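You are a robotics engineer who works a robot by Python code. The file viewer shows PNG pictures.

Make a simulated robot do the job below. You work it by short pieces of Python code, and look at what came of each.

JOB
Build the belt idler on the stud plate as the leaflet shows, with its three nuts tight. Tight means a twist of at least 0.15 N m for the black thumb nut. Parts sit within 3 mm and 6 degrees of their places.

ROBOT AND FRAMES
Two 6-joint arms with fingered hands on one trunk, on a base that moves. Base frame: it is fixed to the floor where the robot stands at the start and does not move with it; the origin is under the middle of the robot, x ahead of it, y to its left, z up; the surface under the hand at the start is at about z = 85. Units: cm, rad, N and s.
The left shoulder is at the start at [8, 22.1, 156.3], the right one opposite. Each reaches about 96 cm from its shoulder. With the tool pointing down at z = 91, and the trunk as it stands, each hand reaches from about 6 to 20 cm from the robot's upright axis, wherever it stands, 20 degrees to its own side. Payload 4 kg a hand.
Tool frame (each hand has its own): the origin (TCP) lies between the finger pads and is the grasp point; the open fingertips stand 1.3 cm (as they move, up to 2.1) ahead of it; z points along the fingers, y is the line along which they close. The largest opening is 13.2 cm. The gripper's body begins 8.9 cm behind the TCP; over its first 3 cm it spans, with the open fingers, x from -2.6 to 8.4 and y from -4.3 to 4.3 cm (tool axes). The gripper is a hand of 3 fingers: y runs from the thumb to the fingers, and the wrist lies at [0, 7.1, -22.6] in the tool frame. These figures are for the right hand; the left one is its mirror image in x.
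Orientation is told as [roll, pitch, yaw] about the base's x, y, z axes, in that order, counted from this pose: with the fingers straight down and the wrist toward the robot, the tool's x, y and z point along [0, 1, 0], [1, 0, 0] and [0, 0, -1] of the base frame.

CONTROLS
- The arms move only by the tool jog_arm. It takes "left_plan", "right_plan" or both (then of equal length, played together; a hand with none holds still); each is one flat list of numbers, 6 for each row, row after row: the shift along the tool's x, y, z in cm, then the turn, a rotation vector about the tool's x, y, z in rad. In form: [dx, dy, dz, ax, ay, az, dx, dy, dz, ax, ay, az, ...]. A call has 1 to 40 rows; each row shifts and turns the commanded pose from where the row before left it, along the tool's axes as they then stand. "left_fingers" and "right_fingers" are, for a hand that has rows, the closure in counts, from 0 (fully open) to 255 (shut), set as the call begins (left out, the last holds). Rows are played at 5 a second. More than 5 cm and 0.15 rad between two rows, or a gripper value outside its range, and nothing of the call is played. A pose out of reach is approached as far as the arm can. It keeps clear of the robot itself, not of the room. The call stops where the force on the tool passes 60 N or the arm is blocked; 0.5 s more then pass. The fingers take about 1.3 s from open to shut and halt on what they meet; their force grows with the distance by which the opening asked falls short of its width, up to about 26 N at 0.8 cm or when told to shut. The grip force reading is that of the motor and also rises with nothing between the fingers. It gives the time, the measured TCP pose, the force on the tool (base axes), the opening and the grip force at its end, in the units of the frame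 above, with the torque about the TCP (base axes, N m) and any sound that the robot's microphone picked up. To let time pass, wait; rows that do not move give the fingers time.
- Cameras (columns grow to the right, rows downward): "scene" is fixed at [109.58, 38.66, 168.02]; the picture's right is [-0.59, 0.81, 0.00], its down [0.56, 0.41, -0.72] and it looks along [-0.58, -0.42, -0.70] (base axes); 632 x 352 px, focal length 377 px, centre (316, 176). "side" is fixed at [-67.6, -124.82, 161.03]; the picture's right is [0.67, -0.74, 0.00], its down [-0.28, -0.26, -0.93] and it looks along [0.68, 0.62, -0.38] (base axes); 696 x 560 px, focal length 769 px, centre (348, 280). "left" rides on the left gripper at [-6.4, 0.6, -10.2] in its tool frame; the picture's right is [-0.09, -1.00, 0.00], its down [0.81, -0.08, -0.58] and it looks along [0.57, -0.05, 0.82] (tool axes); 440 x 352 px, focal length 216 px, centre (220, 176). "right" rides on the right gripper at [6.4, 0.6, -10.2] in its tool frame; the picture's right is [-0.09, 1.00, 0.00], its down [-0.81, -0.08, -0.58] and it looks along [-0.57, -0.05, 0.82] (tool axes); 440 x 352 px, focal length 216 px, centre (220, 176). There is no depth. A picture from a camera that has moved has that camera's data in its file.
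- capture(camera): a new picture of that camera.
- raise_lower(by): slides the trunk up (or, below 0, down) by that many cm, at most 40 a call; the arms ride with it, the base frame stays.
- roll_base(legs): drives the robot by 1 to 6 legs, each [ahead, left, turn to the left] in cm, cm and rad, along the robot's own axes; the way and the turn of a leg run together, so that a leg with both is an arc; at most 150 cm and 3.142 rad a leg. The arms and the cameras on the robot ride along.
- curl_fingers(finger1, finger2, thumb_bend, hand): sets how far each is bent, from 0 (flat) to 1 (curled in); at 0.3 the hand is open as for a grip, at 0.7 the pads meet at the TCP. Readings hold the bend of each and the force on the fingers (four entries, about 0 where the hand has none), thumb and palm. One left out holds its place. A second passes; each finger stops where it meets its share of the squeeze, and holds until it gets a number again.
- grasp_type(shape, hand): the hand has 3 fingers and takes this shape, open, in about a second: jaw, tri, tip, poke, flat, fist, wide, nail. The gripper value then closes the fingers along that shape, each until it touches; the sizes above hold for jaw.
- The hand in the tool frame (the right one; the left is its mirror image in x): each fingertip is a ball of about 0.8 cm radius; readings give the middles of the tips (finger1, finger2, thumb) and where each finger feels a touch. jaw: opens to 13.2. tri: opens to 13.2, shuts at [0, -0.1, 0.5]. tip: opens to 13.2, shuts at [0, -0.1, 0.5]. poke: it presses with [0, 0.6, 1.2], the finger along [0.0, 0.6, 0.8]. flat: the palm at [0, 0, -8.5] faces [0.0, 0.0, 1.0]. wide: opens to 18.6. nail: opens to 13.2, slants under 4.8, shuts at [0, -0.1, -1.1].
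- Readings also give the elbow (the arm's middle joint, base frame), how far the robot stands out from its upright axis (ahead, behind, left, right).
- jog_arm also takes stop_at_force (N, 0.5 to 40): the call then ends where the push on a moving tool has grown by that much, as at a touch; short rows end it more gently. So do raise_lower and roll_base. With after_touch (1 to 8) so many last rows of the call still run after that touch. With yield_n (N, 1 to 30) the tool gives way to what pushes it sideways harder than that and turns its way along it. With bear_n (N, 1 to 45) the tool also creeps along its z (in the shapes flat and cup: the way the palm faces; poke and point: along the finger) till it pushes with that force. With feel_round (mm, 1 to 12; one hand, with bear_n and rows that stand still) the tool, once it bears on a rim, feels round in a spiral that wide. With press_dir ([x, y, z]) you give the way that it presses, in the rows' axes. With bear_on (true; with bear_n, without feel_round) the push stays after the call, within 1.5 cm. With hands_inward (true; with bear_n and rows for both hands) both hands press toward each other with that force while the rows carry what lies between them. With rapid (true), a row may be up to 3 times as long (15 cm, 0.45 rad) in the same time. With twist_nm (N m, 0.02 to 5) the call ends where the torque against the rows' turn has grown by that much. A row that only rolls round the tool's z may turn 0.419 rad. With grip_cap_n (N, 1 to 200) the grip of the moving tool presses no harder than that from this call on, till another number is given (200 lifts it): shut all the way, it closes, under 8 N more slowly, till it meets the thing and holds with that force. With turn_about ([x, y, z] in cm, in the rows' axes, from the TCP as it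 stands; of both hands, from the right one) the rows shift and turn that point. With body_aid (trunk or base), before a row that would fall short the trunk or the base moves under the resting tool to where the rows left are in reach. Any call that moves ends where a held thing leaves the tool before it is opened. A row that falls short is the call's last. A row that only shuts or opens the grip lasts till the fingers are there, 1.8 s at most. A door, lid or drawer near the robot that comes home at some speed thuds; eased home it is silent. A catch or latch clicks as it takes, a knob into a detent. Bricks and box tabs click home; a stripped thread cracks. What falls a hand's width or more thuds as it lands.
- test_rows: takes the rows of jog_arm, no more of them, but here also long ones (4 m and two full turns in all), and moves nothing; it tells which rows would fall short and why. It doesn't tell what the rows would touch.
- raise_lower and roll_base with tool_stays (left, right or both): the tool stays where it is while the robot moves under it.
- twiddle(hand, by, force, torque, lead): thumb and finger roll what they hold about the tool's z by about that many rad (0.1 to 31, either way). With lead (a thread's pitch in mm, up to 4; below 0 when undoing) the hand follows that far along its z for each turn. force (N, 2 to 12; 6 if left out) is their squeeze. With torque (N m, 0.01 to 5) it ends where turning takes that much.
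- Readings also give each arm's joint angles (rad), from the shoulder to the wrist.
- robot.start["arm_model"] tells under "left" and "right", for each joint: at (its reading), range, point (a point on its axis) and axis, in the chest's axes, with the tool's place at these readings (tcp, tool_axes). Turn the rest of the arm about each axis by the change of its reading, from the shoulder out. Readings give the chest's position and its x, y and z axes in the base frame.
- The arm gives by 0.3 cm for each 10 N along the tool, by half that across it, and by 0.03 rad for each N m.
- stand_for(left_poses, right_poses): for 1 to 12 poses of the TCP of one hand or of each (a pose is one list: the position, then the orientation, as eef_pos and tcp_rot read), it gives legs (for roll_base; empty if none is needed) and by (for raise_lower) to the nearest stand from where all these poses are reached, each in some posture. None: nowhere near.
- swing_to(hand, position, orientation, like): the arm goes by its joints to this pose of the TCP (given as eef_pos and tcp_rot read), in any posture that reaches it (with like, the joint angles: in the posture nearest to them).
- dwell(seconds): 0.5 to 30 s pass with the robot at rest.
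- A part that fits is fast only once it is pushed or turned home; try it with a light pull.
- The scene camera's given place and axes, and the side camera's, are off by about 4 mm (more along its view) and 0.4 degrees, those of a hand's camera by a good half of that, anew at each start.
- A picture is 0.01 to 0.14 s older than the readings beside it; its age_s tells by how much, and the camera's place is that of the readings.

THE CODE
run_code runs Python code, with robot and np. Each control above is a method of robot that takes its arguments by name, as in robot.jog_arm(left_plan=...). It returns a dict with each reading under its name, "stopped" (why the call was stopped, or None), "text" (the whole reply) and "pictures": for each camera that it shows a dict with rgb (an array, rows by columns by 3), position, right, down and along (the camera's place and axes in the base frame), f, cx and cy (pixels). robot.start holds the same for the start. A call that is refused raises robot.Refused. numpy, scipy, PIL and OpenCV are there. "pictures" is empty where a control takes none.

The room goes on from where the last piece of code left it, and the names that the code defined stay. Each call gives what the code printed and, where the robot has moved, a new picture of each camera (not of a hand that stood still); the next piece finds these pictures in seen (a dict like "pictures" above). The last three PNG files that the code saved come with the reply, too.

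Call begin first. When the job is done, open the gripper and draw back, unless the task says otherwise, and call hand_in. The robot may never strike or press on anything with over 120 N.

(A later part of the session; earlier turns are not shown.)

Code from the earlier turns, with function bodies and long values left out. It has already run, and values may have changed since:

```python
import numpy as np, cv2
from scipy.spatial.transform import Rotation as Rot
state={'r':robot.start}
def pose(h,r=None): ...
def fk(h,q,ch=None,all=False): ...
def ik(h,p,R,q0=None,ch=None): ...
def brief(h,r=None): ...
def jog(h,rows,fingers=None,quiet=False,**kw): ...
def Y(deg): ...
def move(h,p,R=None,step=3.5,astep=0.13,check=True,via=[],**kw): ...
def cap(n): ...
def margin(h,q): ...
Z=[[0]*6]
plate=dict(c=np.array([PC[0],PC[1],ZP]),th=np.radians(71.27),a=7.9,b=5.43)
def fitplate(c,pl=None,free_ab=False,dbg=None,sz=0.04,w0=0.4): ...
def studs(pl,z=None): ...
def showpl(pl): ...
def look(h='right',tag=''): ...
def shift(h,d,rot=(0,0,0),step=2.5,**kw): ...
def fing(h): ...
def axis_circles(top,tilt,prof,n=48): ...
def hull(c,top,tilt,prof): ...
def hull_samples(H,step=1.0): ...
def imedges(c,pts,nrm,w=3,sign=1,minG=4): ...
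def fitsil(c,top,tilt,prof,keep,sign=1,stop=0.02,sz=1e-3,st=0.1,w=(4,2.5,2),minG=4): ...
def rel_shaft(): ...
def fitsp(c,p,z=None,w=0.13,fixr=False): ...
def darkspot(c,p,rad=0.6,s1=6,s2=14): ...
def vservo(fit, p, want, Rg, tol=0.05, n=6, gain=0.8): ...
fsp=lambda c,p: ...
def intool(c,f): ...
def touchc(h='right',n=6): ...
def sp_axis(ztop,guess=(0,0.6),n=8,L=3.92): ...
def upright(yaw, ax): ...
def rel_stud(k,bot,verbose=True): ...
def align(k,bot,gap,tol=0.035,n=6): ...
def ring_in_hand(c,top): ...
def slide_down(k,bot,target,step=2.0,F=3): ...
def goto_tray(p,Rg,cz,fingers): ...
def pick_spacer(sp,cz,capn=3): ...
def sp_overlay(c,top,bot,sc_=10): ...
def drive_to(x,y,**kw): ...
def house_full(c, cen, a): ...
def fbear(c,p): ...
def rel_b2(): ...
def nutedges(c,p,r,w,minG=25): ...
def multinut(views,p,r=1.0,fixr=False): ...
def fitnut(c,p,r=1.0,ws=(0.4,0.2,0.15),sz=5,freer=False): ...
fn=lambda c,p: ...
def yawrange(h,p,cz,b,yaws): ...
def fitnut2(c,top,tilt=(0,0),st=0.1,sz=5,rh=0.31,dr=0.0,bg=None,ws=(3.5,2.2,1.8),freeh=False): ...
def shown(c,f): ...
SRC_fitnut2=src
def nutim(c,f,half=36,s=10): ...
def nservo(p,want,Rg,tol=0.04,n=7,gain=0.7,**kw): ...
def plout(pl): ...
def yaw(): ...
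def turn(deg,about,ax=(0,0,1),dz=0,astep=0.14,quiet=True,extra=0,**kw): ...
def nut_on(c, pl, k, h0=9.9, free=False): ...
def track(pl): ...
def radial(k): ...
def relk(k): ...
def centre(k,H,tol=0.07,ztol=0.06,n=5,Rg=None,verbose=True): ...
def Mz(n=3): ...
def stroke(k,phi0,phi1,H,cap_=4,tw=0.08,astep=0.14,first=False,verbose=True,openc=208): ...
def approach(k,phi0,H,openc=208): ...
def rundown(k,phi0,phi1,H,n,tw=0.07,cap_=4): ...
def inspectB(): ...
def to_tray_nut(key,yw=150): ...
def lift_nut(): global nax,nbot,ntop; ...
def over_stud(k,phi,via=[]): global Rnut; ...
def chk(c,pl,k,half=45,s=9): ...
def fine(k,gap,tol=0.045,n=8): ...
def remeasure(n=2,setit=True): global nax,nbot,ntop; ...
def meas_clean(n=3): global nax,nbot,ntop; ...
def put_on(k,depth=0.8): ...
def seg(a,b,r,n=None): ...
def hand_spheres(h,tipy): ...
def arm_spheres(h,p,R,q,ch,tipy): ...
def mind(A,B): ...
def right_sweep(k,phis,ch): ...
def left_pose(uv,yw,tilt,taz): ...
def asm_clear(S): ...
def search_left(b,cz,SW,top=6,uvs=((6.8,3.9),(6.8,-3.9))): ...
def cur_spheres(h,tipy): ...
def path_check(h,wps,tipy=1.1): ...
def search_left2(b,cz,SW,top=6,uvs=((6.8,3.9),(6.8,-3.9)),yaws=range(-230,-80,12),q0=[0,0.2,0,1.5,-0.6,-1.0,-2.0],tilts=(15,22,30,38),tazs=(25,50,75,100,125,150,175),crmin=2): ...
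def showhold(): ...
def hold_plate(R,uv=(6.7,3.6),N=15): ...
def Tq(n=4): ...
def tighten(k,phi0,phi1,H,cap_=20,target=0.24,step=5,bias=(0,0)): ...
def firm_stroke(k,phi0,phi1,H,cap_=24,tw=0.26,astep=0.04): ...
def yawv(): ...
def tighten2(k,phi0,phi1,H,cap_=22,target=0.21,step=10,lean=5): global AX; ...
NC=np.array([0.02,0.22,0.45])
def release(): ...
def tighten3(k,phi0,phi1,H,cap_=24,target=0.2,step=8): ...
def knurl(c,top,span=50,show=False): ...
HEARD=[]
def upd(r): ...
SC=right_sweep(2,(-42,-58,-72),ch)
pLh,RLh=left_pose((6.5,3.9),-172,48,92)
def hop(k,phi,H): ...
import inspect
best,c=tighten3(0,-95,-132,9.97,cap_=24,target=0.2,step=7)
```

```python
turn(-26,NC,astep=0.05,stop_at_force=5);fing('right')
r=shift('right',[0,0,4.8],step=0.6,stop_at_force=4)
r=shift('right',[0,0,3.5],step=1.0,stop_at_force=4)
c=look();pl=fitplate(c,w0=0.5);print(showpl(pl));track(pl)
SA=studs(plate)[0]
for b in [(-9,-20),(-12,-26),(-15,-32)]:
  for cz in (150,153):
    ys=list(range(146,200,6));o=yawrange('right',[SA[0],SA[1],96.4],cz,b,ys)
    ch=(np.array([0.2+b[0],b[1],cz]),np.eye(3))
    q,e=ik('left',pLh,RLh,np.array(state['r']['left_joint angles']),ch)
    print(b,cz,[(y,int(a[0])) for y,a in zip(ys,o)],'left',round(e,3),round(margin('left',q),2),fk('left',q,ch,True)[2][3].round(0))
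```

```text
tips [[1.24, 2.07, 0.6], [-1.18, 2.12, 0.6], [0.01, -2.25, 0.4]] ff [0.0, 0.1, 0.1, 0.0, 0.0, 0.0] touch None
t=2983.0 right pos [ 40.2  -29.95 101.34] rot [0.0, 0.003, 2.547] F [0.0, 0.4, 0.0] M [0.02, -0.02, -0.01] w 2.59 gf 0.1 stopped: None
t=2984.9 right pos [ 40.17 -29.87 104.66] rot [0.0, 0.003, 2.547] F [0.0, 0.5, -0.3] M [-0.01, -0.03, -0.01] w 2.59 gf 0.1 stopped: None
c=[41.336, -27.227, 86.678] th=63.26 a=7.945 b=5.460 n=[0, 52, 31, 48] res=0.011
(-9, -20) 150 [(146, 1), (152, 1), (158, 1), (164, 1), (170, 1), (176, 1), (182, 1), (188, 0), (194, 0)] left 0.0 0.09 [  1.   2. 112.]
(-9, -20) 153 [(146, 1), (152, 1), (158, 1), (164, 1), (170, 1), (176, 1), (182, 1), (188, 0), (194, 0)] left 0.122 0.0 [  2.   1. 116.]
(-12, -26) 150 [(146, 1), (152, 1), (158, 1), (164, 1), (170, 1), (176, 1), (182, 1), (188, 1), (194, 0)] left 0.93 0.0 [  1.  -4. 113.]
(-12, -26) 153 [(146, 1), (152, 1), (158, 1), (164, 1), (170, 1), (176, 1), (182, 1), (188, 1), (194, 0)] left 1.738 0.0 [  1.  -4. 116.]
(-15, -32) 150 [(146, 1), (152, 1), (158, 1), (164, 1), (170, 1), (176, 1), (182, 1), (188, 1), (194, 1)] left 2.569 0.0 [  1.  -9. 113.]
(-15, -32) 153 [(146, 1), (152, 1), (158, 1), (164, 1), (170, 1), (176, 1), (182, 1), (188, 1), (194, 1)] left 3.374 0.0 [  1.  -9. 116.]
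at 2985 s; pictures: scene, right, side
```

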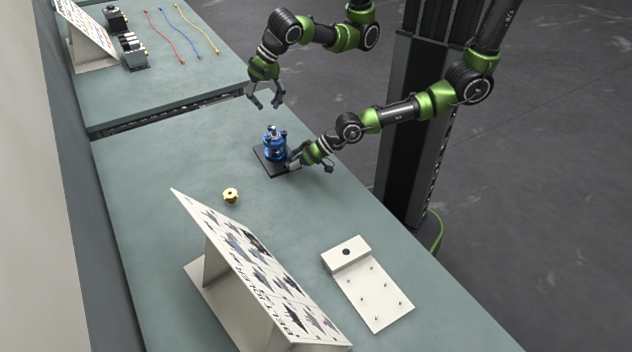

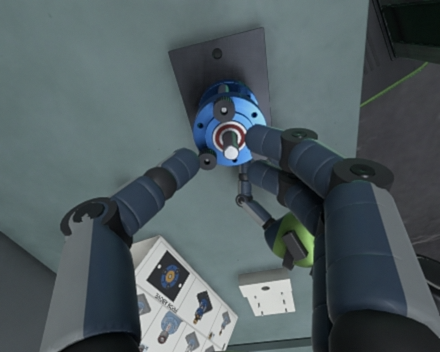

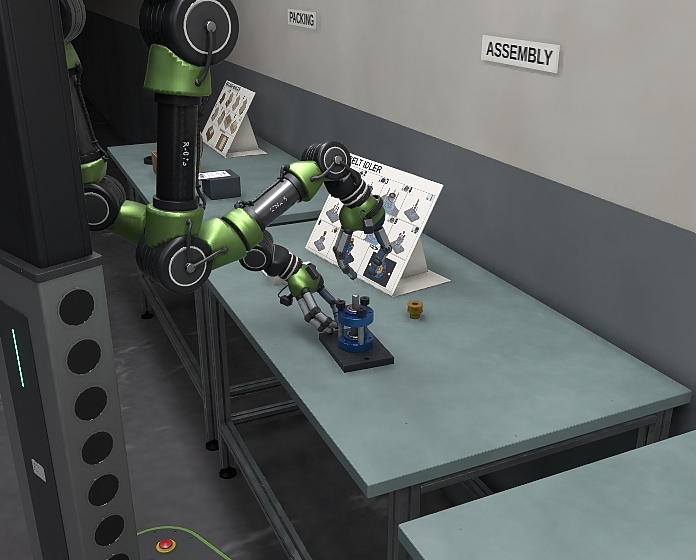

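```python
def left_target(R,uv):
    th=plate['th'];u=np.array([np.cos(th),np.sin(th),0]);v=np.array([-u[1],u[0],0])
    tips=np.array(state['r']['left_fingertips'])@R.T;low=tips[tips[:,2].argmin()]
    return plate['c']+uv[0]*u+uv[1]*v+[0,0,1.0]-low
b=(-12,-26);cz=151
ch=(np.array([0.2+b[0],b[1],cz]),np.eye(3))
o=yawrange('right',[SA[0],SA[1],96.4],cz,b,[188,170,153])
SR=np.vstack([np.vstack(arm_spheres('right',np.r_[SA[:2],96.4],Y(y),a[1],ch,1.8)) for y,a in zip([188,170,153],o)])
for d in (15,25,35,45):
    R=Rot.from_rotvec([0,0,np.radians(d)]).as_matrix()@RLh
    for uv in [(6.7,3.6),(6.7,4.2)]:
        p=left_target(R,uv);q,e=ik('left',p,R,np.array(state['r']['left_joint angles']),ch)
        S=np.vstack(arm_spheres('left',p,R,q,ch,0.3))
        print(d,uv,p.round(1),round(e,3),'margin',round(margin('left',q),2),'asm',round(asm_clear(S),1),'arm',round(mind(S,SR),1),q.round(2))
```

```text
15 (6.7, 3.6) [ 42.4 -19.6  88.6] 0.0 margin 0.29 asm 1.8 arm 7.6 [-0.06 -0.05  0.    1.45  0.56 -0.53 -2.72]
15 (6.7, 4.2) [ 41.9 -19.3  88.6] 0.0 margin 0.27 asm 2.0 arm 7.8 [-0.05 -0.06  0.    1.47  0.56 -0.54 -2.73]
25 (6.7, 3.6) [ 42.4 -19.3  88.6] 0.0 margin 0.76 asm 2.0 arm 7.3 [-0.12 -0.1   0.    1.51  0.18 -0.45 -2.25]
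25 (6.7, 4.2) [ 41.9 -19.1  88.6] 0.0 margin 0.74 asm 2.3 arm 7.5 [-0.12 -0.11  0.    1.52  0.19 -0.45 -2.26]
35 (6.7, 3.6) [ 42.3 -19.1  88.6] 0.0 margin 1.01 asm 1.9 arm 6.9 [-0.2  -0.14  0.    1.55 -0.3  -0.46 -1.67]
35 (6.7, 4.2) [ 41.8 -18.8  88.6] 0.0 margin 1.0 asm 2.3 arm 7.1 [-0.2  -0.15  0.    1.56 -0.29 -0.46 -1.68]
45 (6.7, 3.6) [ 42.2 -18.9  88.6] 0.0 margin 1.0 asm 1.8 arm 6.5 [-0.3  -0.16  0.    1.56 -0.67 -0.59 -1.21]
45 (6.7, 4.2) [ 41.7 -18.6  88.6] 0.0 margin 0.98 asm 2.2 arm 6.7 [-0.29 -0.17  0.    1.58 -0.66 -0.59 -1.21]
at 2985 s; pictures: none, as the robot has not moved
```

```python
RL2=Rot.from_rotvec([0,0,np.radians(30)]).as_matrix()@RLh
r=shift('left',[0,0,3],step=0.4)
w=path_check('left',[(pLh+[0,12,8],RLh),(np.array([48,17,106.]),RL2)])
move('left',np.array([48,17,106.]),RL2,via=[(pLh+[0,12,8],RLh)],step=2.5,stop_at_force=8)
r=drive_to(-12,-26)
r=upd(robot.raise_lower(by=float(151.5-state['r']['chest position'][2])))
print(state['r']['left_eef_pos'],state['r']['right_eef_pos'],state['r']['chest position'])
Rg=Y(186);pg=np.r_[SA[:2],104]-Rg@NC
w=path_check('right',[(pg,Rg)])
```

```text
t=2987.4 left pos [ 42.49 -20.    90.93] rot [0.834, -0.081, -3.034] F [-0.6, 0.2, 0.0] M [0.0, -0.01, 0.02] w 0.7 gf 0.1 stopped: None
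path: other arm 9.0 assembly 2.6 margin 0.41 ik err -0.00
t=3004.2 left pos [ 47.95  17.15 105.69] rot [0.837, -0.081, -2.517] F [0.0, 0.0, -0.3] M [0.0, -0.02, -0.01] w 0.7 gf 0.0 stopped: None
base [-12.22, -26.54, -0.002] None [27.6, -56.75, 104.73]
[35.7, -9.44, 104.42] [27.9, -56.62, 103.28] [-11.94, -26.55, 151.66]
path: other arm 9.0 assembly 5.0 margin 0.17 ik err -0.00
at 3007 s; pictures: scene, right, left, side
```

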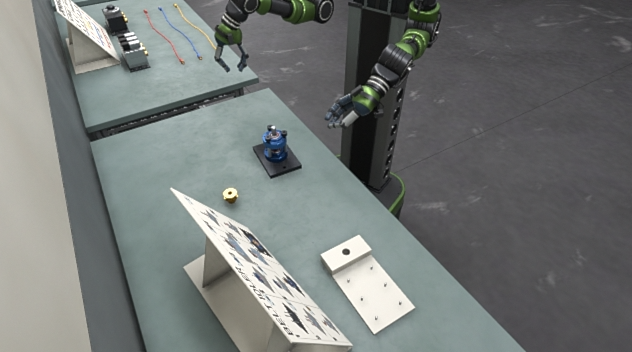

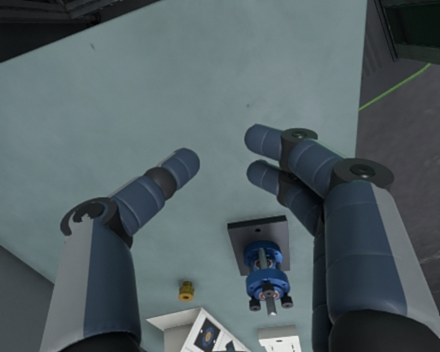

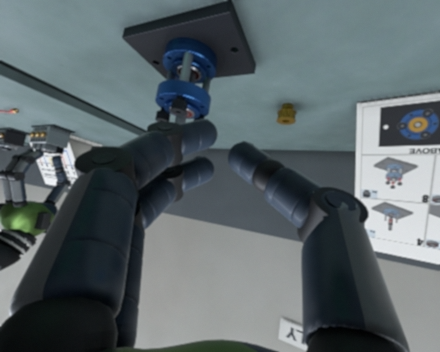

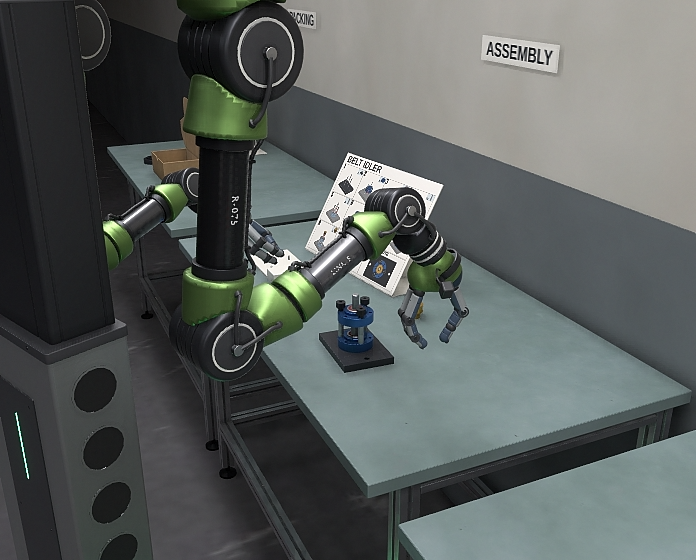

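```python
move('right',pg,Rg,step=2.5,stop_at_force=8)
c=look();pl=fitplate(c,w0=0.8);print(showpl(pl));track(pl)
pL2=left_target(RL2,(6.7,3.8))
back=-RL2[:,2]*10
w=path_check('left',[(pL2+back+[0,0,2],RL2),(pL2+back*0.25+[0,0,1.5],RL2)])
if min(w[:2])>1:
    move('left',pL2+back*0.25+[0,0,1.5],RL2,via=[(pL2+back+[0,0,2],RL2)],step=1.5,stop_at_force=5)
    hold_plate(RL2,(6.7,3.8))
    c,pl=approach(0,-57,9.9,openc=204)
    brief('right');fing('right')
```

```text
t=3020.1 right pos [ 40.44 -29.78 104.73] rot [-0.002, 0.001, -3.041] F [-0.1, 0.7, -0.5] M [0.02, -0.05, -0.02] w 2.59 gf 0.1 stopped: None
c=[41.459, -27.192, 86.695] th=63.03 a=7.945 b=5.460 n=[10, 52, 20, 75] res=0.010
path: other arm 9.0 assembly 3.3 margin 0.45 ik err -0.00
t=3028.6 left pos [ 41.33 -17.47  91.56] rot [0.83, -0.079, -2.51] F [0.1, -0.1, 0.0] M [0.01, -0.01, 0.02] w 0.7 gf 0.1 stopped: None
asm clear 2.09 target [ 42.34 -19.09  88.61]
t=3033.1 left pos [ 42.48 -19.21  88.76] rot [0.839, -0.081, -2.518] F [0.3, 0.5, 0.9] M [-0.01, 0.01, -0.04] w 0.72 gf 0.0 stopped: stopped in row 12 (left hand): the force on the tool changed by as much as was asked; the commanded pose now lies on the row's line, as far along as the tool got
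  tips [[-1.14, 1.14, 0.5], [1.16, 1.06, 0.45], [-0.01, -1.36, 0.4]] ff [0.9, 0.0, 0.1, 0.1, 0.1, 0.0] touch [[-1.6, 0.98, 1.36], None, None]
t=3035.3 left pos [ 42.48 -19.21  88.75] rot [0.845, -0.078, -2.52] F [-2.8, 0.3, 15.1] M [-0.1, 0.2, -0.01] w 0.72 gf 0.0 stopped: None
  tips [[-1.14, 1.14, 0.5], [1.16, 1.06, 0.45], [-0.01, -1.36, 0.4]] ff [15.3, 0.0, 0.0, 0.1, 0.0, 0.0] touch [[-1.61, 1.04, 1.41], None, None]
['chest position: [-12.06, -26.63, 151.76]', 'chest axes: [[1.0, 0.0004, -0.0001], [-0.0004, 1.0, -0.0001], [0.0001, 0.0001, 1.0]]'] [-2.31, -0.18, 14.11]
  touch u,v,z 6.52 3.28 0.18
approach e [-0.06 -0.02] h 9.93 yaw 186.3
t=3046.0 right pos [ 40.25 -29.9   96.45] rot [-0.001, 0.002, -3.032] F [0.0, 0.0, 0.7] M [0.01, 0.0, -0.02] w 2.64 gf 0.1 stopped: None
  tips [[1.24, 2.07, 0.6], [-1.18, 2.12, 0.6], [0.01, -2.25, 0.4]] ff [0.0, 0.0, 0.1, 0.1, 0.0, 0.1] touch None
at 3046 s; pictures: scene, right, left, side
```

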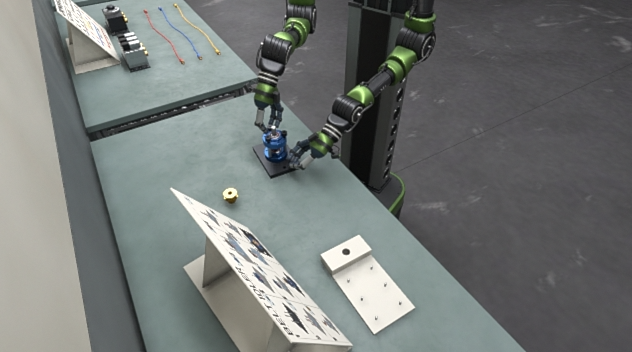

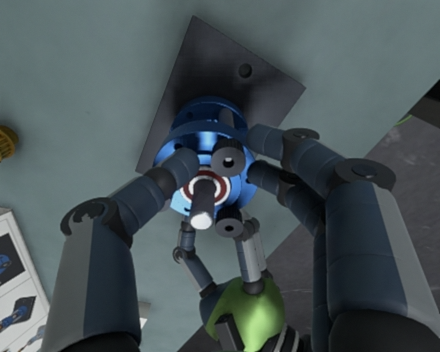

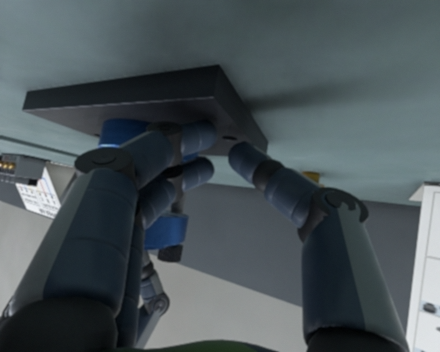

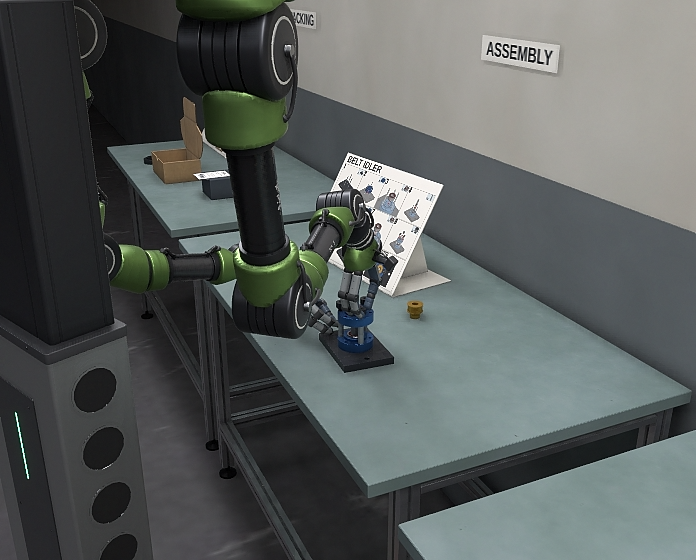

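```python
best,c=tighten3(0,-57,-92,9.92,cap_=24,target=0.2,step=7)
print(best,HEARD)
```

```text
e=[-0.01  0.02] h=9.92 nut=9.76 th=63.03 w=[1.25, 1.3, 1.27, 1.29, 1.3] ff=[13.4, 12.4, 0.0, 0.0, 20.1, 0.1]
   gripped 0.031 [-0.6  0.2  0. ] [[0.7, 1.01, 0.49], [-0.66, 0.97, 0.43], [0.0, -0.72, 0.31]]
   turned 6.9 T=0.120 F=[2.2 1.8 0. ] w=1.3 ff=[14.6, 9.9, 23.3] tz=[0.47, 0.46, 0.33] Lz=15.91 None 
   turned 13.7 T=0.112 F=[-2.   1.2  0.1] w=1.29 ff=[15.7, 13.9, 20.3] tz=[0.45, 0.5, 0.3] Lz=15.71 None 
   turned 20.9 T=-0.014 F=[ 2.9 -0.5  0. ] w=0.94 ff=[11.7, 13.7, 21.4] tz=[0.82, 0.41, 0.2] Lz=15.93 None 
   turned 27.7 T=0.129 F=[ 5.4 -3.6  0.1] w=0.79 ff=[15.2, 19.0, 20.2] tz=[0.71, 0.69, 0.06] Lz=15.03 None 
   careful release
  tips [[1.12, 2.05, 0.44], [-1.31, 1.93, 0.47], [0.06, -2.2, 0.48]] ff [0.0, 0.1, 0.0, 0.0, 0.0, 0.0] touch None
   plate c=[41.682, -27.096, 86.597] th=64.43 a=7.945 b=5.460 n=[0, 27, 28, 43] res=0.008
0.12029625760532986 []
at 3072 s; pictures: scene, right, side
```

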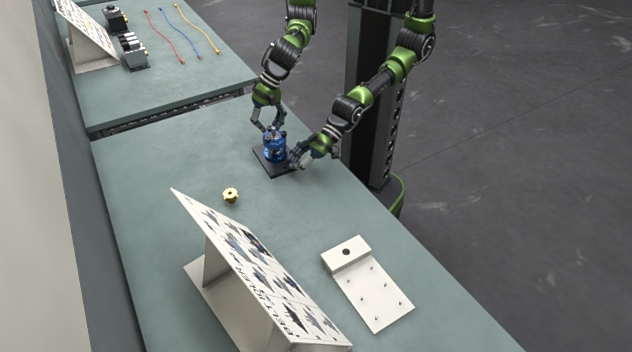

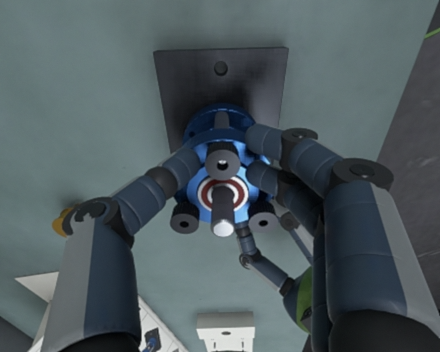

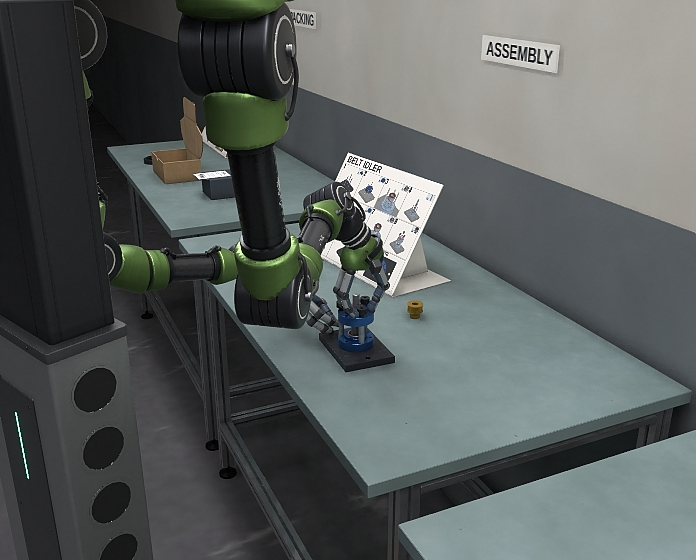

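```python
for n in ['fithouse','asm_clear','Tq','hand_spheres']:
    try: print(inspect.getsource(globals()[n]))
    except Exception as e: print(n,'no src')
print(SRC_fitnut2[:1500])
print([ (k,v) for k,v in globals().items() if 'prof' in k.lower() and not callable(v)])
cl=cap('left');cr=cap('right')
from PIL import Image
Image.fromarray(cl['rgb']).resize((1320,1056),Image.LANCZOS).save('l.png')
Image.fromarray(cr['rgb'][60:280,110:340]).resize((1150,1100),Image.LANCZOS).save('r.png')
```

```text
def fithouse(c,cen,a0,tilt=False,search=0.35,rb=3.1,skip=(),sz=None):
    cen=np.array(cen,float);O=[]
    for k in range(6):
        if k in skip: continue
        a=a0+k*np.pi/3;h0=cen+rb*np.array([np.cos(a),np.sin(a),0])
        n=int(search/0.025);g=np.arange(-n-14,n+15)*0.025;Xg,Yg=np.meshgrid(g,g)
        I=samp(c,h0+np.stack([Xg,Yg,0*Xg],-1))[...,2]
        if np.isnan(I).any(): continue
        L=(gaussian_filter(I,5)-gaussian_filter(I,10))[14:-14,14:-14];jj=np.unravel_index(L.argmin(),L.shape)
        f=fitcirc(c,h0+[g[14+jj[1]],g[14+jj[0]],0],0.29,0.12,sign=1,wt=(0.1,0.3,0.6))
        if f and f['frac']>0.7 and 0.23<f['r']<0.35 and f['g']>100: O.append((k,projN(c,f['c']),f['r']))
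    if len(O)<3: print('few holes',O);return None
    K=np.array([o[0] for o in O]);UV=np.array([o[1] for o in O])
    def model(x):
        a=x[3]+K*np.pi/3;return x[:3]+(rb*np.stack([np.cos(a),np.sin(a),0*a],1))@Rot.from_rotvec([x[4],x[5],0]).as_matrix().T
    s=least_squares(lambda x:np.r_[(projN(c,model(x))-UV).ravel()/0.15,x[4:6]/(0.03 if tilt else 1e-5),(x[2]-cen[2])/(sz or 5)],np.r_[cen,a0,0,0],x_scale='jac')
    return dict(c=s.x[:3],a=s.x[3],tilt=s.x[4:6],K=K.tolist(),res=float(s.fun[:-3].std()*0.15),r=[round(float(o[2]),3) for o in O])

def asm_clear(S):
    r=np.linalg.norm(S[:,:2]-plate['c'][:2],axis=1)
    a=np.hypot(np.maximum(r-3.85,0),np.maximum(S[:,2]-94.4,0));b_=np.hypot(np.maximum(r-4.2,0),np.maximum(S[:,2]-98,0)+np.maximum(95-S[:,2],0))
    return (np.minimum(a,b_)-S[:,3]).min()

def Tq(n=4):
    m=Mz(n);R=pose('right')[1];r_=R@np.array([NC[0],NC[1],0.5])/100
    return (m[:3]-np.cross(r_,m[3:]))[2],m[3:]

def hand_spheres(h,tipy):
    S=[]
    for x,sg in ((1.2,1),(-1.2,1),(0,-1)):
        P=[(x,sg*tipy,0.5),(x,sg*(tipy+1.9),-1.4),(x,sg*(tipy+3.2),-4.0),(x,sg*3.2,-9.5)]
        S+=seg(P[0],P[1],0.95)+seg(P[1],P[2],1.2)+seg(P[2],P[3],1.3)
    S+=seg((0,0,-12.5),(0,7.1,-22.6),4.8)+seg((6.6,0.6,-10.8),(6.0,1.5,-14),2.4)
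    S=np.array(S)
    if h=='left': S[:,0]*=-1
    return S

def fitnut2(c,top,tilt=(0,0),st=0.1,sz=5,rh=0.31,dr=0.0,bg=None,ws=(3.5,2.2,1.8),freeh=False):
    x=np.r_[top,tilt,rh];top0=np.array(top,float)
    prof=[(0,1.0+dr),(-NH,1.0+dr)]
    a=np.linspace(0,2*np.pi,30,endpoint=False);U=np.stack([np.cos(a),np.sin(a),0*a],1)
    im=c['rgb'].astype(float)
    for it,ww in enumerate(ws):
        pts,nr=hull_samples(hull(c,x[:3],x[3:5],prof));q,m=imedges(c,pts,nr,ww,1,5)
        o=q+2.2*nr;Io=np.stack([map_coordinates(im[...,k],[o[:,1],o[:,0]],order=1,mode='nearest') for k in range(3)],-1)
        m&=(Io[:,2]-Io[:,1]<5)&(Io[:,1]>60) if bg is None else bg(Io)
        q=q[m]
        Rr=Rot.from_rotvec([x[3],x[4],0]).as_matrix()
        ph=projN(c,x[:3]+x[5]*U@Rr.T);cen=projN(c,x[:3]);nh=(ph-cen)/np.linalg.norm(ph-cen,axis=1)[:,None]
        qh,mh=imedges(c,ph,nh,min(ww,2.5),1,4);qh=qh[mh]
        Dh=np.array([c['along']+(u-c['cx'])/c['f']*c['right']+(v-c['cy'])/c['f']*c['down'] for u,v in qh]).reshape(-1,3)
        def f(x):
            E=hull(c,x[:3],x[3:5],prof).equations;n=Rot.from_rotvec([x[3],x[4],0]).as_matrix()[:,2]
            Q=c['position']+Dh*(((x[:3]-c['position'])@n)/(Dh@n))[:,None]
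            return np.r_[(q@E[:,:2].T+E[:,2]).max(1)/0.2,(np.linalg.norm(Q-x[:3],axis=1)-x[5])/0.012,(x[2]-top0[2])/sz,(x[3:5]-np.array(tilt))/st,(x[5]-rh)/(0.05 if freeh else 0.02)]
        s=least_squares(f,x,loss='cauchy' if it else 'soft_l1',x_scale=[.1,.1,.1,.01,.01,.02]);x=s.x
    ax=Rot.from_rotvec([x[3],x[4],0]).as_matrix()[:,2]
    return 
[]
at 3072 s; pictures: l.png, r.png
```

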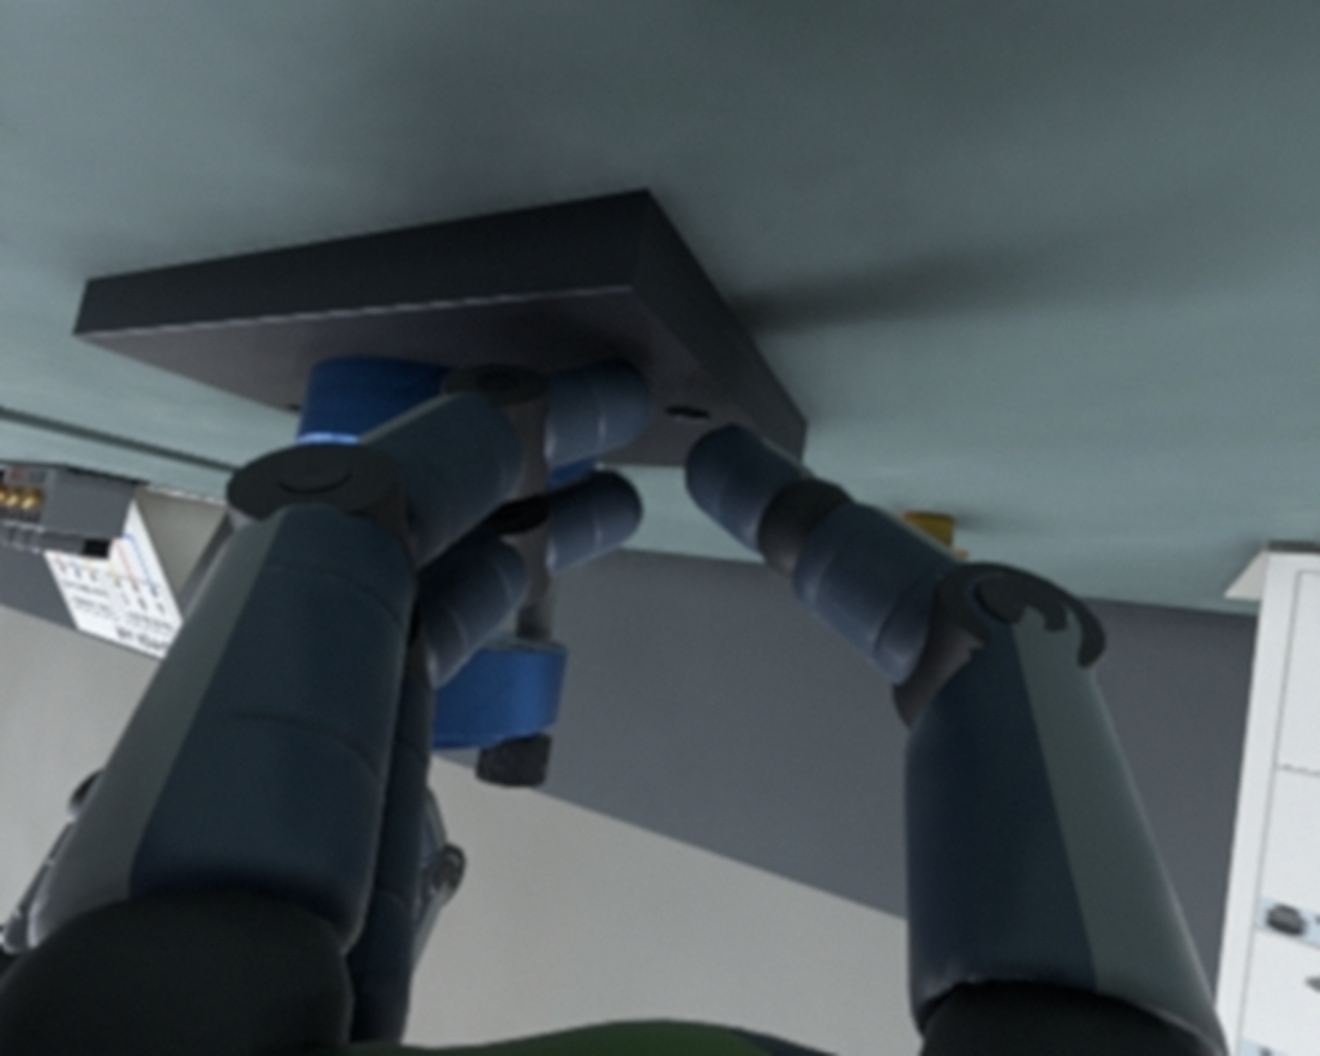

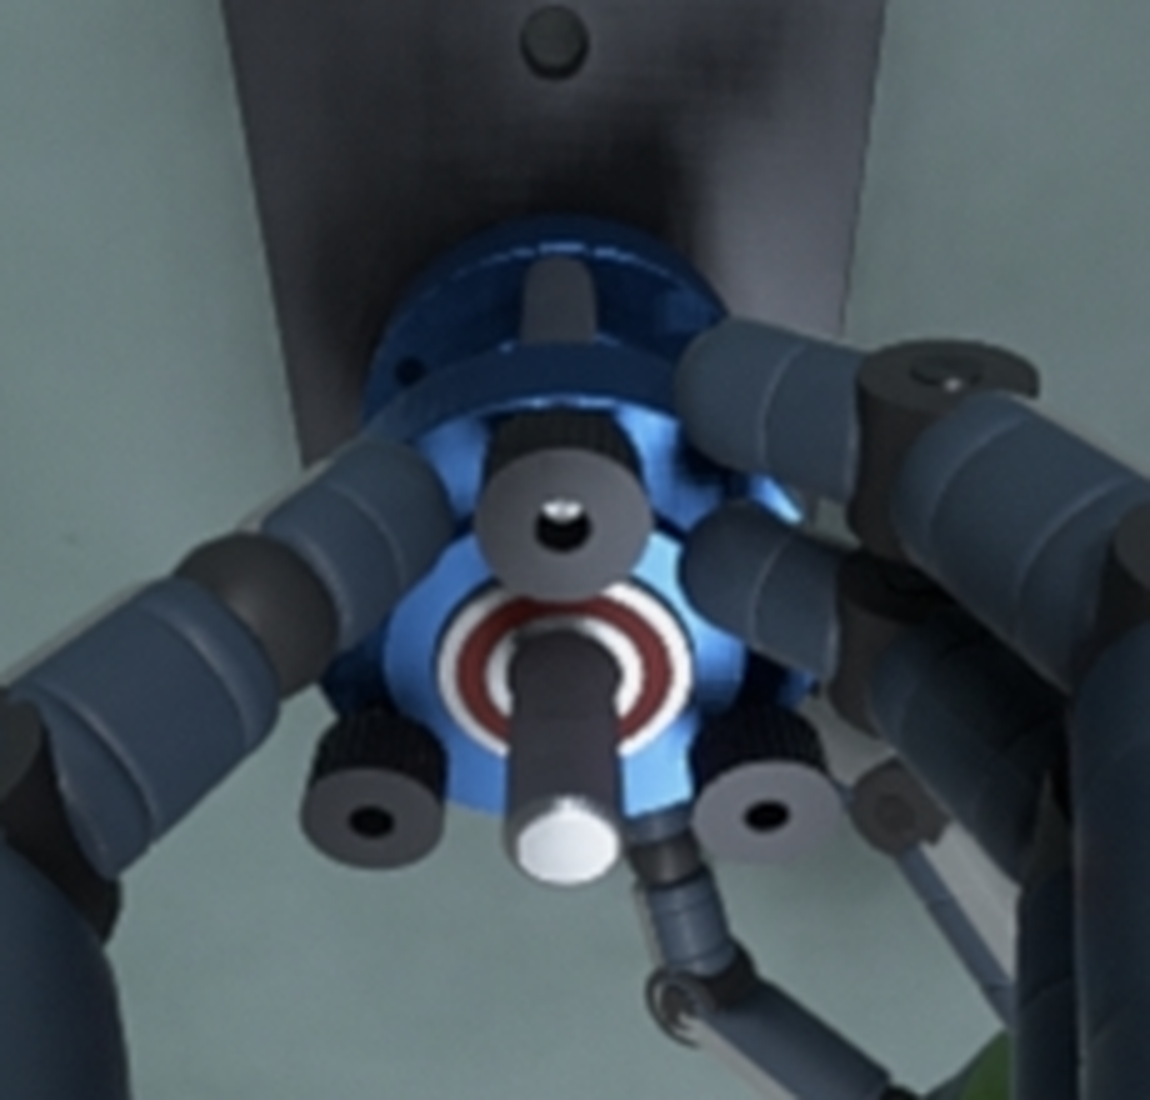

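```python
import linecache
keys=[k for k in linecache.cache if not k.endswith('.py')]
print(len(keys),keys[-3:])
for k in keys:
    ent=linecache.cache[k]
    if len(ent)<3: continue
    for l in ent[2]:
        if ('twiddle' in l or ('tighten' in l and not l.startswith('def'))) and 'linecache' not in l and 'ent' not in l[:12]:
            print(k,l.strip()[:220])
```

```text
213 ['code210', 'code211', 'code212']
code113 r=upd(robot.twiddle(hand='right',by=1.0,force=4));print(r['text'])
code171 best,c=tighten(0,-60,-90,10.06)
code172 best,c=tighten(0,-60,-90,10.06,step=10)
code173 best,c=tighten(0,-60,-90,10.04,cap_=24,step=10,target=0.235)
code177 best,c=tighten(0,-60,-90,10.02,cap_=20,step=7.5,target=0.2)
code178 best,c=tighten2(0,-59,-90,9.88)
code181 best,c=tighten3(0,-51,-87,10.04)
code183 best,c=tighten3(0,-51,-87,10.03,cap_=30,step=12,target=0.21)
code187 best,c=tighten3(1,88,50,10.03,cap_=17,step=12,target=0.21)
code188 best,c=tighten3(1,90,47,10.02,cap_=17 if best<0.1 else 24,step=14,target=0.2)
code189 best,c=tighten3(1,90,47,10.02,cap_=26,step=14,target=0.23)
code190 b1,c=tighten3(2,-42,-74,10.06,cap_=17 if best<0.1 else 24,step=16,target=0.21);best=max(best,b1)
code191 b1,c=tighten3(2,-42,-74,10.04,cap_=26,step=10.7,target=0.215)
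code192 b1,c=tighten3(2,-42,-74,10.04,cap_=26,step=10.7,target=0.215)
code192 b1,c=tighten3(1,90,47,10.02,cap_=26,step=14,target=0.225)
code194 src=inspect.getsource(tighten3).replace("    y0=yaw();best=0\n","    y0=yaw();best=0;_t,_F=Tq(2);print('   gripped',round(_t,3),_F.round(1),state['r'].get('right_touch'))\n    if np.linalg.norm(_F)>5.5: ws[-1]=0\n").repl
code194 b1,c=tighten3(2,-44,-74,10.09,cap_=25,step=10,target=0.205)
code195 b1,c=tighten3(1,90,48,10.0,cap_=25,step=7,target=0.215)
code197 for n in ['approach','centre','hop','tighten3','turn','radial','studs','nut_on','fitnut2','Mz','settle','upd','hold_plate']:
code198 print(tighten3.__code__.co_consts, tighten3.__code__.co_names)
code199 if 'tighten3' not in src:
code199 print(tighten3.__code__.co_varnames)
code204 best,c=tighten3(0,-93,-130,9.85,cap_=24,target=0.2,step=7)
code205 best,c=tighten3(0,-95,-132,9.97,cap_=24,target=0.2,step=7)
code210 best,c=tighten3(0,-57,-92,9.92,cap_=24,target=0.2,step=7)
at 3072 s; pictures: none, as the robot has not moved
```

```python
jog('right',Z*3,fingers=203,quiet=True)
shift('right',[0,0,0.12],step=0.1,quiet=True)
c,pl,e,h=centre(0,10.04,verbose=False);print(e.round(2),round(h,2),showpl(pl))
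best,c=tighten3(0,-55,-84,10.04,cap_=27,target=0.2,step=7)
print(best,HEARD)
```

```text
[ 0.04 -0.03] 10.04 c=[41.628, -27.07, 86.628] th=64.31 a=7.945 b=5.460 n=[0, 51, 31, 45] res=0.009
e=[-0.02 -0.03] h=10.04 nut=9.73 th=63.99 w=[1.28, 1.1, 1.17, 1.12, 1.07] ff=[14.4, 14.4, 0.0, 0.1, 22.4, 0.1]
   gripped -0.014 [-1.   2.7  0. ] [[0.76, 0.88, 0.54], [-0.68, 0.94, 0.49], [-0.04, -0.77, 0.31]]
   turned 6.5 T=0.094 F=[0.2 3.2 0. ] w=1.07 ff=[15.1, 11.8, 23.7] tz=[0.47, 0.47, 0.24] Lz=15.13 None 
   turned 13.4 T=0.087 F=[-0.8  3.2 -0.1] w=1.07 ff=[16.5, 12.1, 23.3] tz=[0.4, 0.57, 0.25] Lz=15.17 None 
   turned 20.5 T=0.135 F=[ 0.6  4.  -0. ] w=1.07 ff=[16.1, 12.2, 24.2] tz=[0.47, 0.53, 0.29] Lz=15.07 None 
   turned 27.4 T=0.126 F=[-1.4  2.9 -0.1] w=1.07 ff=[18.2, 12.8, 22.8] tz=[0.59, 0.55, 0.23] Lz=14.2 None 
   plate c=[41.652, -27.112, 86.617] th=64.31 a=7.945 b=5.460 n=[0, 52, 31, 49] res=0.008
0.13549564705452544 []
at 3100 s; pictures: scene, right, side
```

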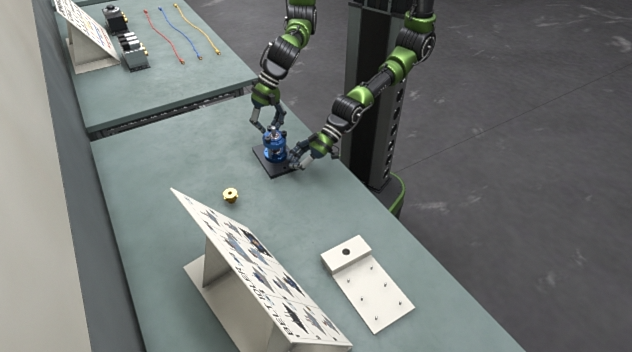

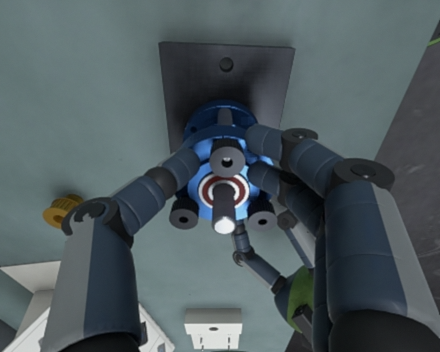

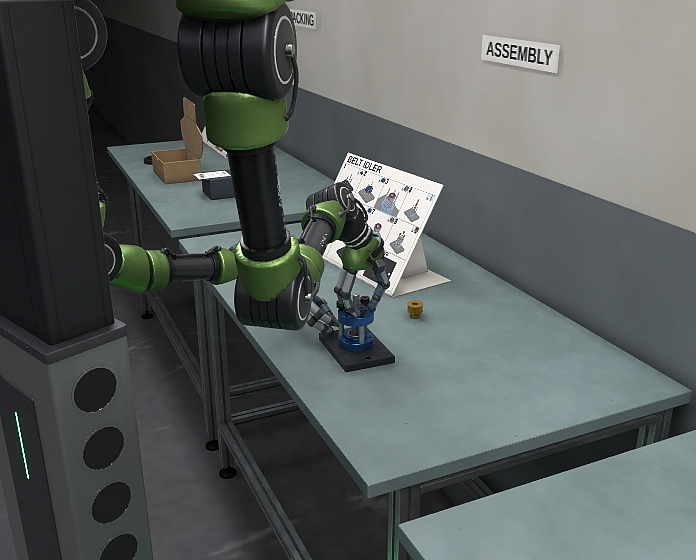

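```python
best,c=tighten3(0,-55,-88,10.02,cap_=30,target=0.2,step=8)
print(best,HEARD)
```

```text
e=[-0.04 -0.03] h=10.00 nut=9.76 th=64.09 w=[1.23, 1.28, 1.27, 1.27, 1.27] ff=[12.9, 10.9, 0.1, 0.0, 23.1, 0.0]
   gripped 0.03 [2.4 0.8 0.3] [[0.72, 0.99, 0.35], [-0.79, 0.91, 0.35], [0.12, -0.49, 0.32]]
   turned 8.0 T=0.051 F=[ 0.8 -1.  -0.2] w=1.24 ff=[14.4, 12.7, 22.9] tz=[0.35, 0.37, 0.35] Lz=14.01 None 
   turned 15.9 T=0.140 F=[-0.9 -2.9  0.1] w=1.24 ff=[17.7, 14.3, 22.1] tz=[0.48, 0.39, 0.35] Lz=14.75 None 
   turned 23.6 T=0.152 F=[ 0.3 -3.8 -0.1] w=1.25 ff=[18.6, 14.5, 23.6] tz=[0.54, 0.38, 0.34] Lz=15.56 None 
   turned 31.6 T=0.183 F=[-1.4 -2.8  0. ] w=1.24 ff=[19.5, 15.2, 22.4] tz=[0.62, 0.41, 0.36] Lz=15.69 None 
   plate c=[41.586, -27.13, 86.576] th=64.19 a=7.945 b=5.460 n=[0, 52, 25, 43] res=0.007
0.18323221751542854 []
at 3125 s; pictures: scene, right, side
```

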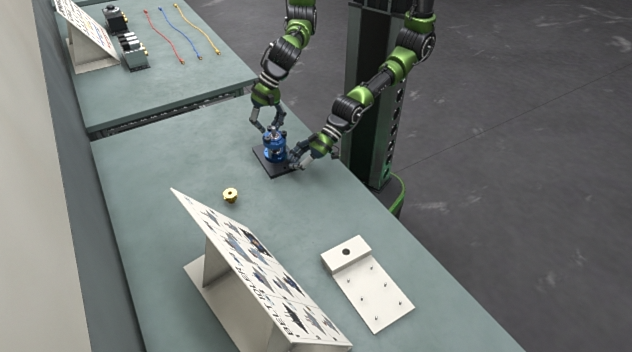

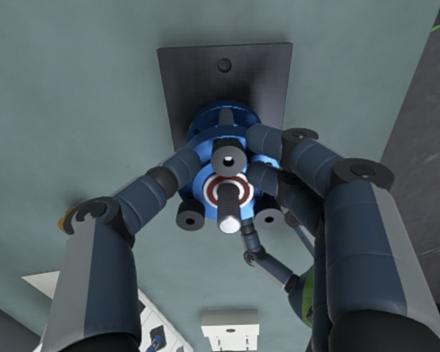

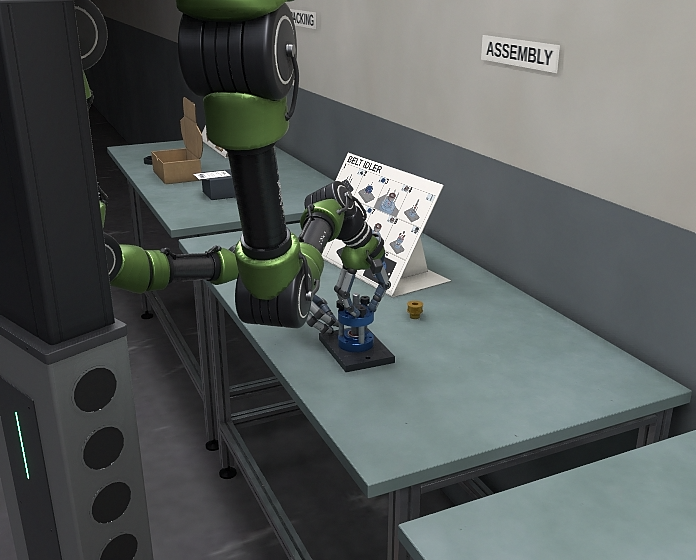

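```python
best,c=tighten3(0,-55,-88,10.02,cap_=30,target=0.215,step=8)
print(best,HEARD)
```

```text
e=[ 0.04 -0.03] h=10.00 nut=9.75 th=64.13 w=[0.95, 1.08, 1.07, 1.08, 1.09] ff=[13.8, 14.1, 0.1, 0.1, 23.8, 0.1]
   gripped -0.022 [ 2.8 -0.1  0.1] [[0.71, 1.02, 0.46], [-0.71, 1.0, 0.53], [-0.04, -0.71, 0.3]]
   turned 7.7 T=0.125 F=[-1.3 -0.8 -0. ] w=1.03 ff=[19.9, 13.6, 23.1] tz=[0.44, 0.49, 0.25] Lz=15.77 None 
   turned 15.6 T=0.164 F=[-1.3 -1.   0.3] w=1.09 ff=[21.0, 12.2, 23.8] tz=[0.51, 0.37, 0.29] Lz=15.42 None 
   turned 23.7 T=0.208 F=[ 1.   0.6 -1.9] w=1.06 ff=[19.6, 12.5, 25.2] tz=[0.42, 0.42, 0.23] Lz=14.1 None 
   turned 31.9 T=0.191 F=[ 1.1 -0.1  0.2] w=1.07 ff=[20.0, 12.4, 25.7] tz=[0.51, 0.52, 0.23] Lz=16.5 None 
   plate c=[41.648, -27.055, 86.615] th=64.40 a=7.945 b=5.460 n=[0, 51, 33, 45] res=0.008
0.20840329329959775 []
at 3151 s; pictures: scene, side
```

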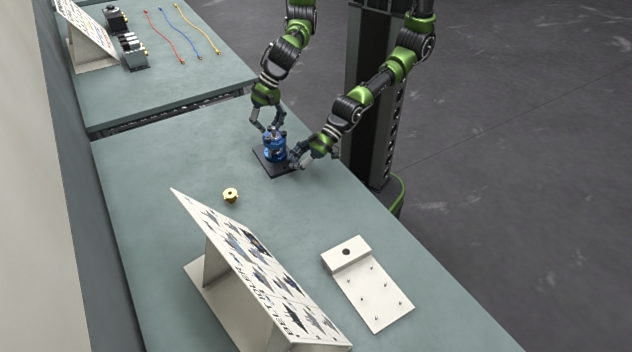

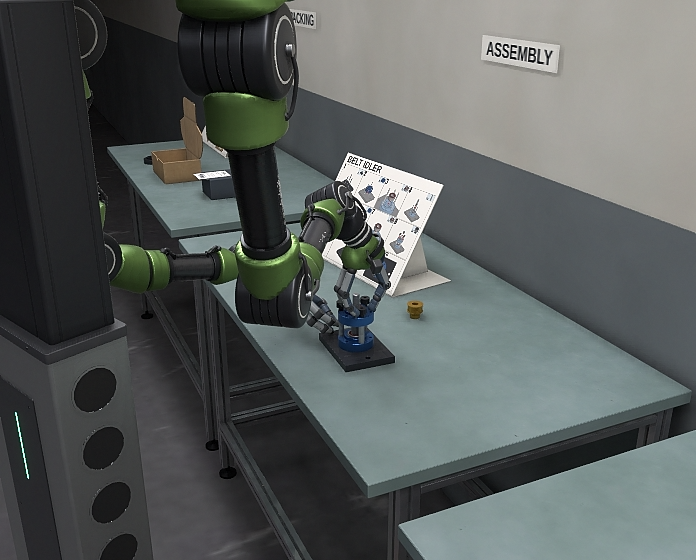

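```python
best,c=tighten3(0,-55,-88,10.02,cap_=30,target=0.215,step=8)
print(best,HEARD)
```

```text
e=[-0.03 -0.01] h=10.00 nut=9.80 th=63.96 w=[1.38, 1.4, 1.31, 1.27, 1.32] ff=[13.8, 11.0, 0.1, 0.1, 24.0, 0.0]
   gripped 0.048 [ 1.2  1.7 -0.2] [[0.72, 0.97, 0.35], [-0.75, 0.93, 0.4], [0.21, -0.63, 0.29]]
   turned 7.7 T=0.064 F=[ 1.6 -1.2  0.1] w=1.32 ff=[15.2, 13.2, 24.9] tz=[0.37, 0.34, 0.27] Lz=15.73 None 
   turned 15.6 T=0.161 F=[-0.5 -4.1 -0.1] w=1.19 ff=[17.8, 13.8, 22.6] tz=[0.5, 0.45, 0.23] Lz=15.09 None 
   turned 23.3 T=0.205 F=[-0.1 -3.8 -0.1] w=1.25 ff=[19.9, 15.2, 24.0] tz=[0.54, 0.47, 0.29] Lz=14.46 None 
   turned 31.1 T=0.214 F=[-1.6 -5.3 -0.1] w=1.2 ff=[22.5, 16.0, 23.7] tz=[0.56, 0.53, 0.34] Lz=15.88 None 
   plate c=[41.579, -27.126, 86.564] th=64.25 a=7.945 b=5.460 n=[0, 52, 29, 45] res=0.008
0.21449132517259684 []
at 3175 s; pictures: scene, side
```

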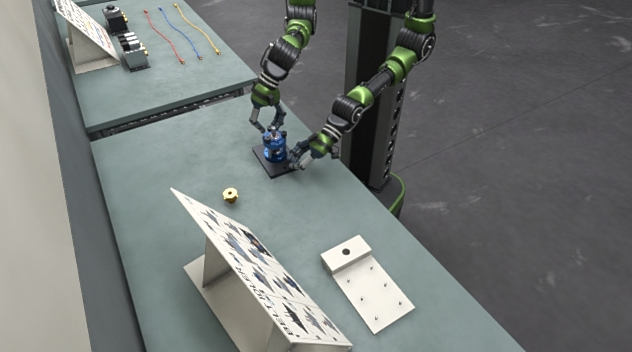

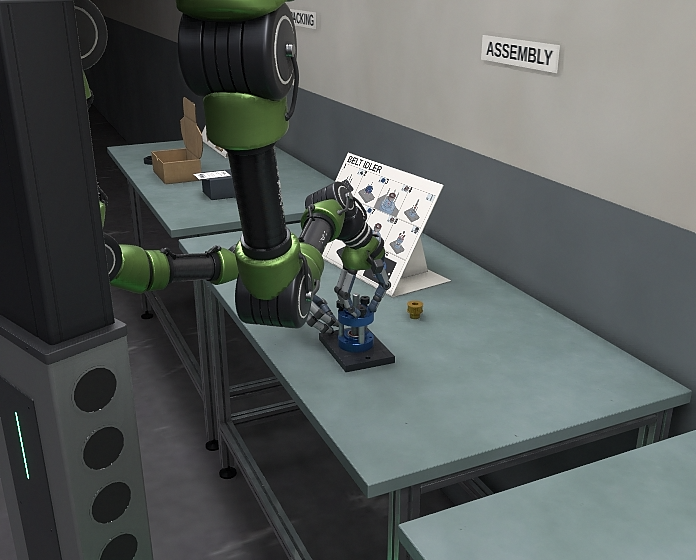

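```python
tA=state['r']['time']
jog('right',Z*2,fingers=203,quiet=True);fing('right')
r=shift('right',[0,0,4.8],step=0.6,stop_at_force=4)
r=shift('right',[0,0,4.5],step=1.5)
r=shift('left',[0,0,3],step=0.5)
pl_=pose('left')[0]
wp=[(pl_+back+[0,0,1],RL2),(np.array([30,-6,106.]),RL2)]
w=path_check('left',wp)
move('left',wp[1][0],RL2,via=[wp[0]],step=2.5)
r=drive_to(6.5,17)
r=upd(robot.raise_lower(by=float(153-state['r']['chest position'][2])))
print(state['r']['left_eef_pos'],state['r']['right_eef_pos'],state['r']['chest position'])
SC=studs(plate)[2];Rg=Y(radial(2)-44);pg=np.r_[SC[:2],104]-Rg@NC
w=path_check('right',[(pg,Rg)])
```

```text
tips [[1.26, 2.09, 0.53], [-1.16, 2.18, 0.5], [0.04, -2.17, 0.36]] ff [0.0, 0.0, 0.0, 0.0, 0.1, 0.0] touch None
t=3178.7 right pos [ 40.45 -29.81 101.31] rot [0.001, 0.002, 2.747] F [-0.3, -0.3, 0.1] M [0.02, 0.01, 0.01] w 2.75 gf 0.1 stopped: None
t=3179.8 right pos [ 40.44 -30.05 105.97] rot [0.001, 0.002, 2.746] F [0.0, 0.2, -0.6] M [-0.01, 0.02, -0.01] w 2.75 gf 0.0 stopped: None
t=3181.5 left pos [ 42.34 -19.21  90.91] rot [0.837, -0.074, -2.518] F [0.2, -0.2, -0.2] M [-0.02, -0.01, -0.01] w 0.67 gf 0.0 stopped: None
path: other arm 9.0 assembly 2.3 margin 0.29 ik err -0.00
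left hand would fall short: row 10, 11 (row 10: the arm would meet the robot's body; short by 1.4 cm and 0.0 rad; the last pose is in reach with the trunk moved by -10.0 cm; with body_aid the robot looks for a place from which the rows are in reach)
left fingertips at the last pose, as now bent (base frame): [[28.8, -6.5, 104.8], [29.8, -7.7, 106.6], [31.2, -5.6, 105.6]]
Traceback (most recent call last):
  File "code217", line 9, in <module>
    move('left',wp[1][0],RL2,via=[wp[0]],step=2.5)
    ~~~~^^^^^^^^^^^^^^^^^^^^^^^^^^^^^^^^^^^^^^^^^^
  File "code9", line 10, in move
    if check and not ok(h,rows): raise Exception('short')
                                 ^^^^^^^^^^^^^^^^^^^^^^^^
Exception: short
at 3182 s; pictures: scene, right, left, side
```

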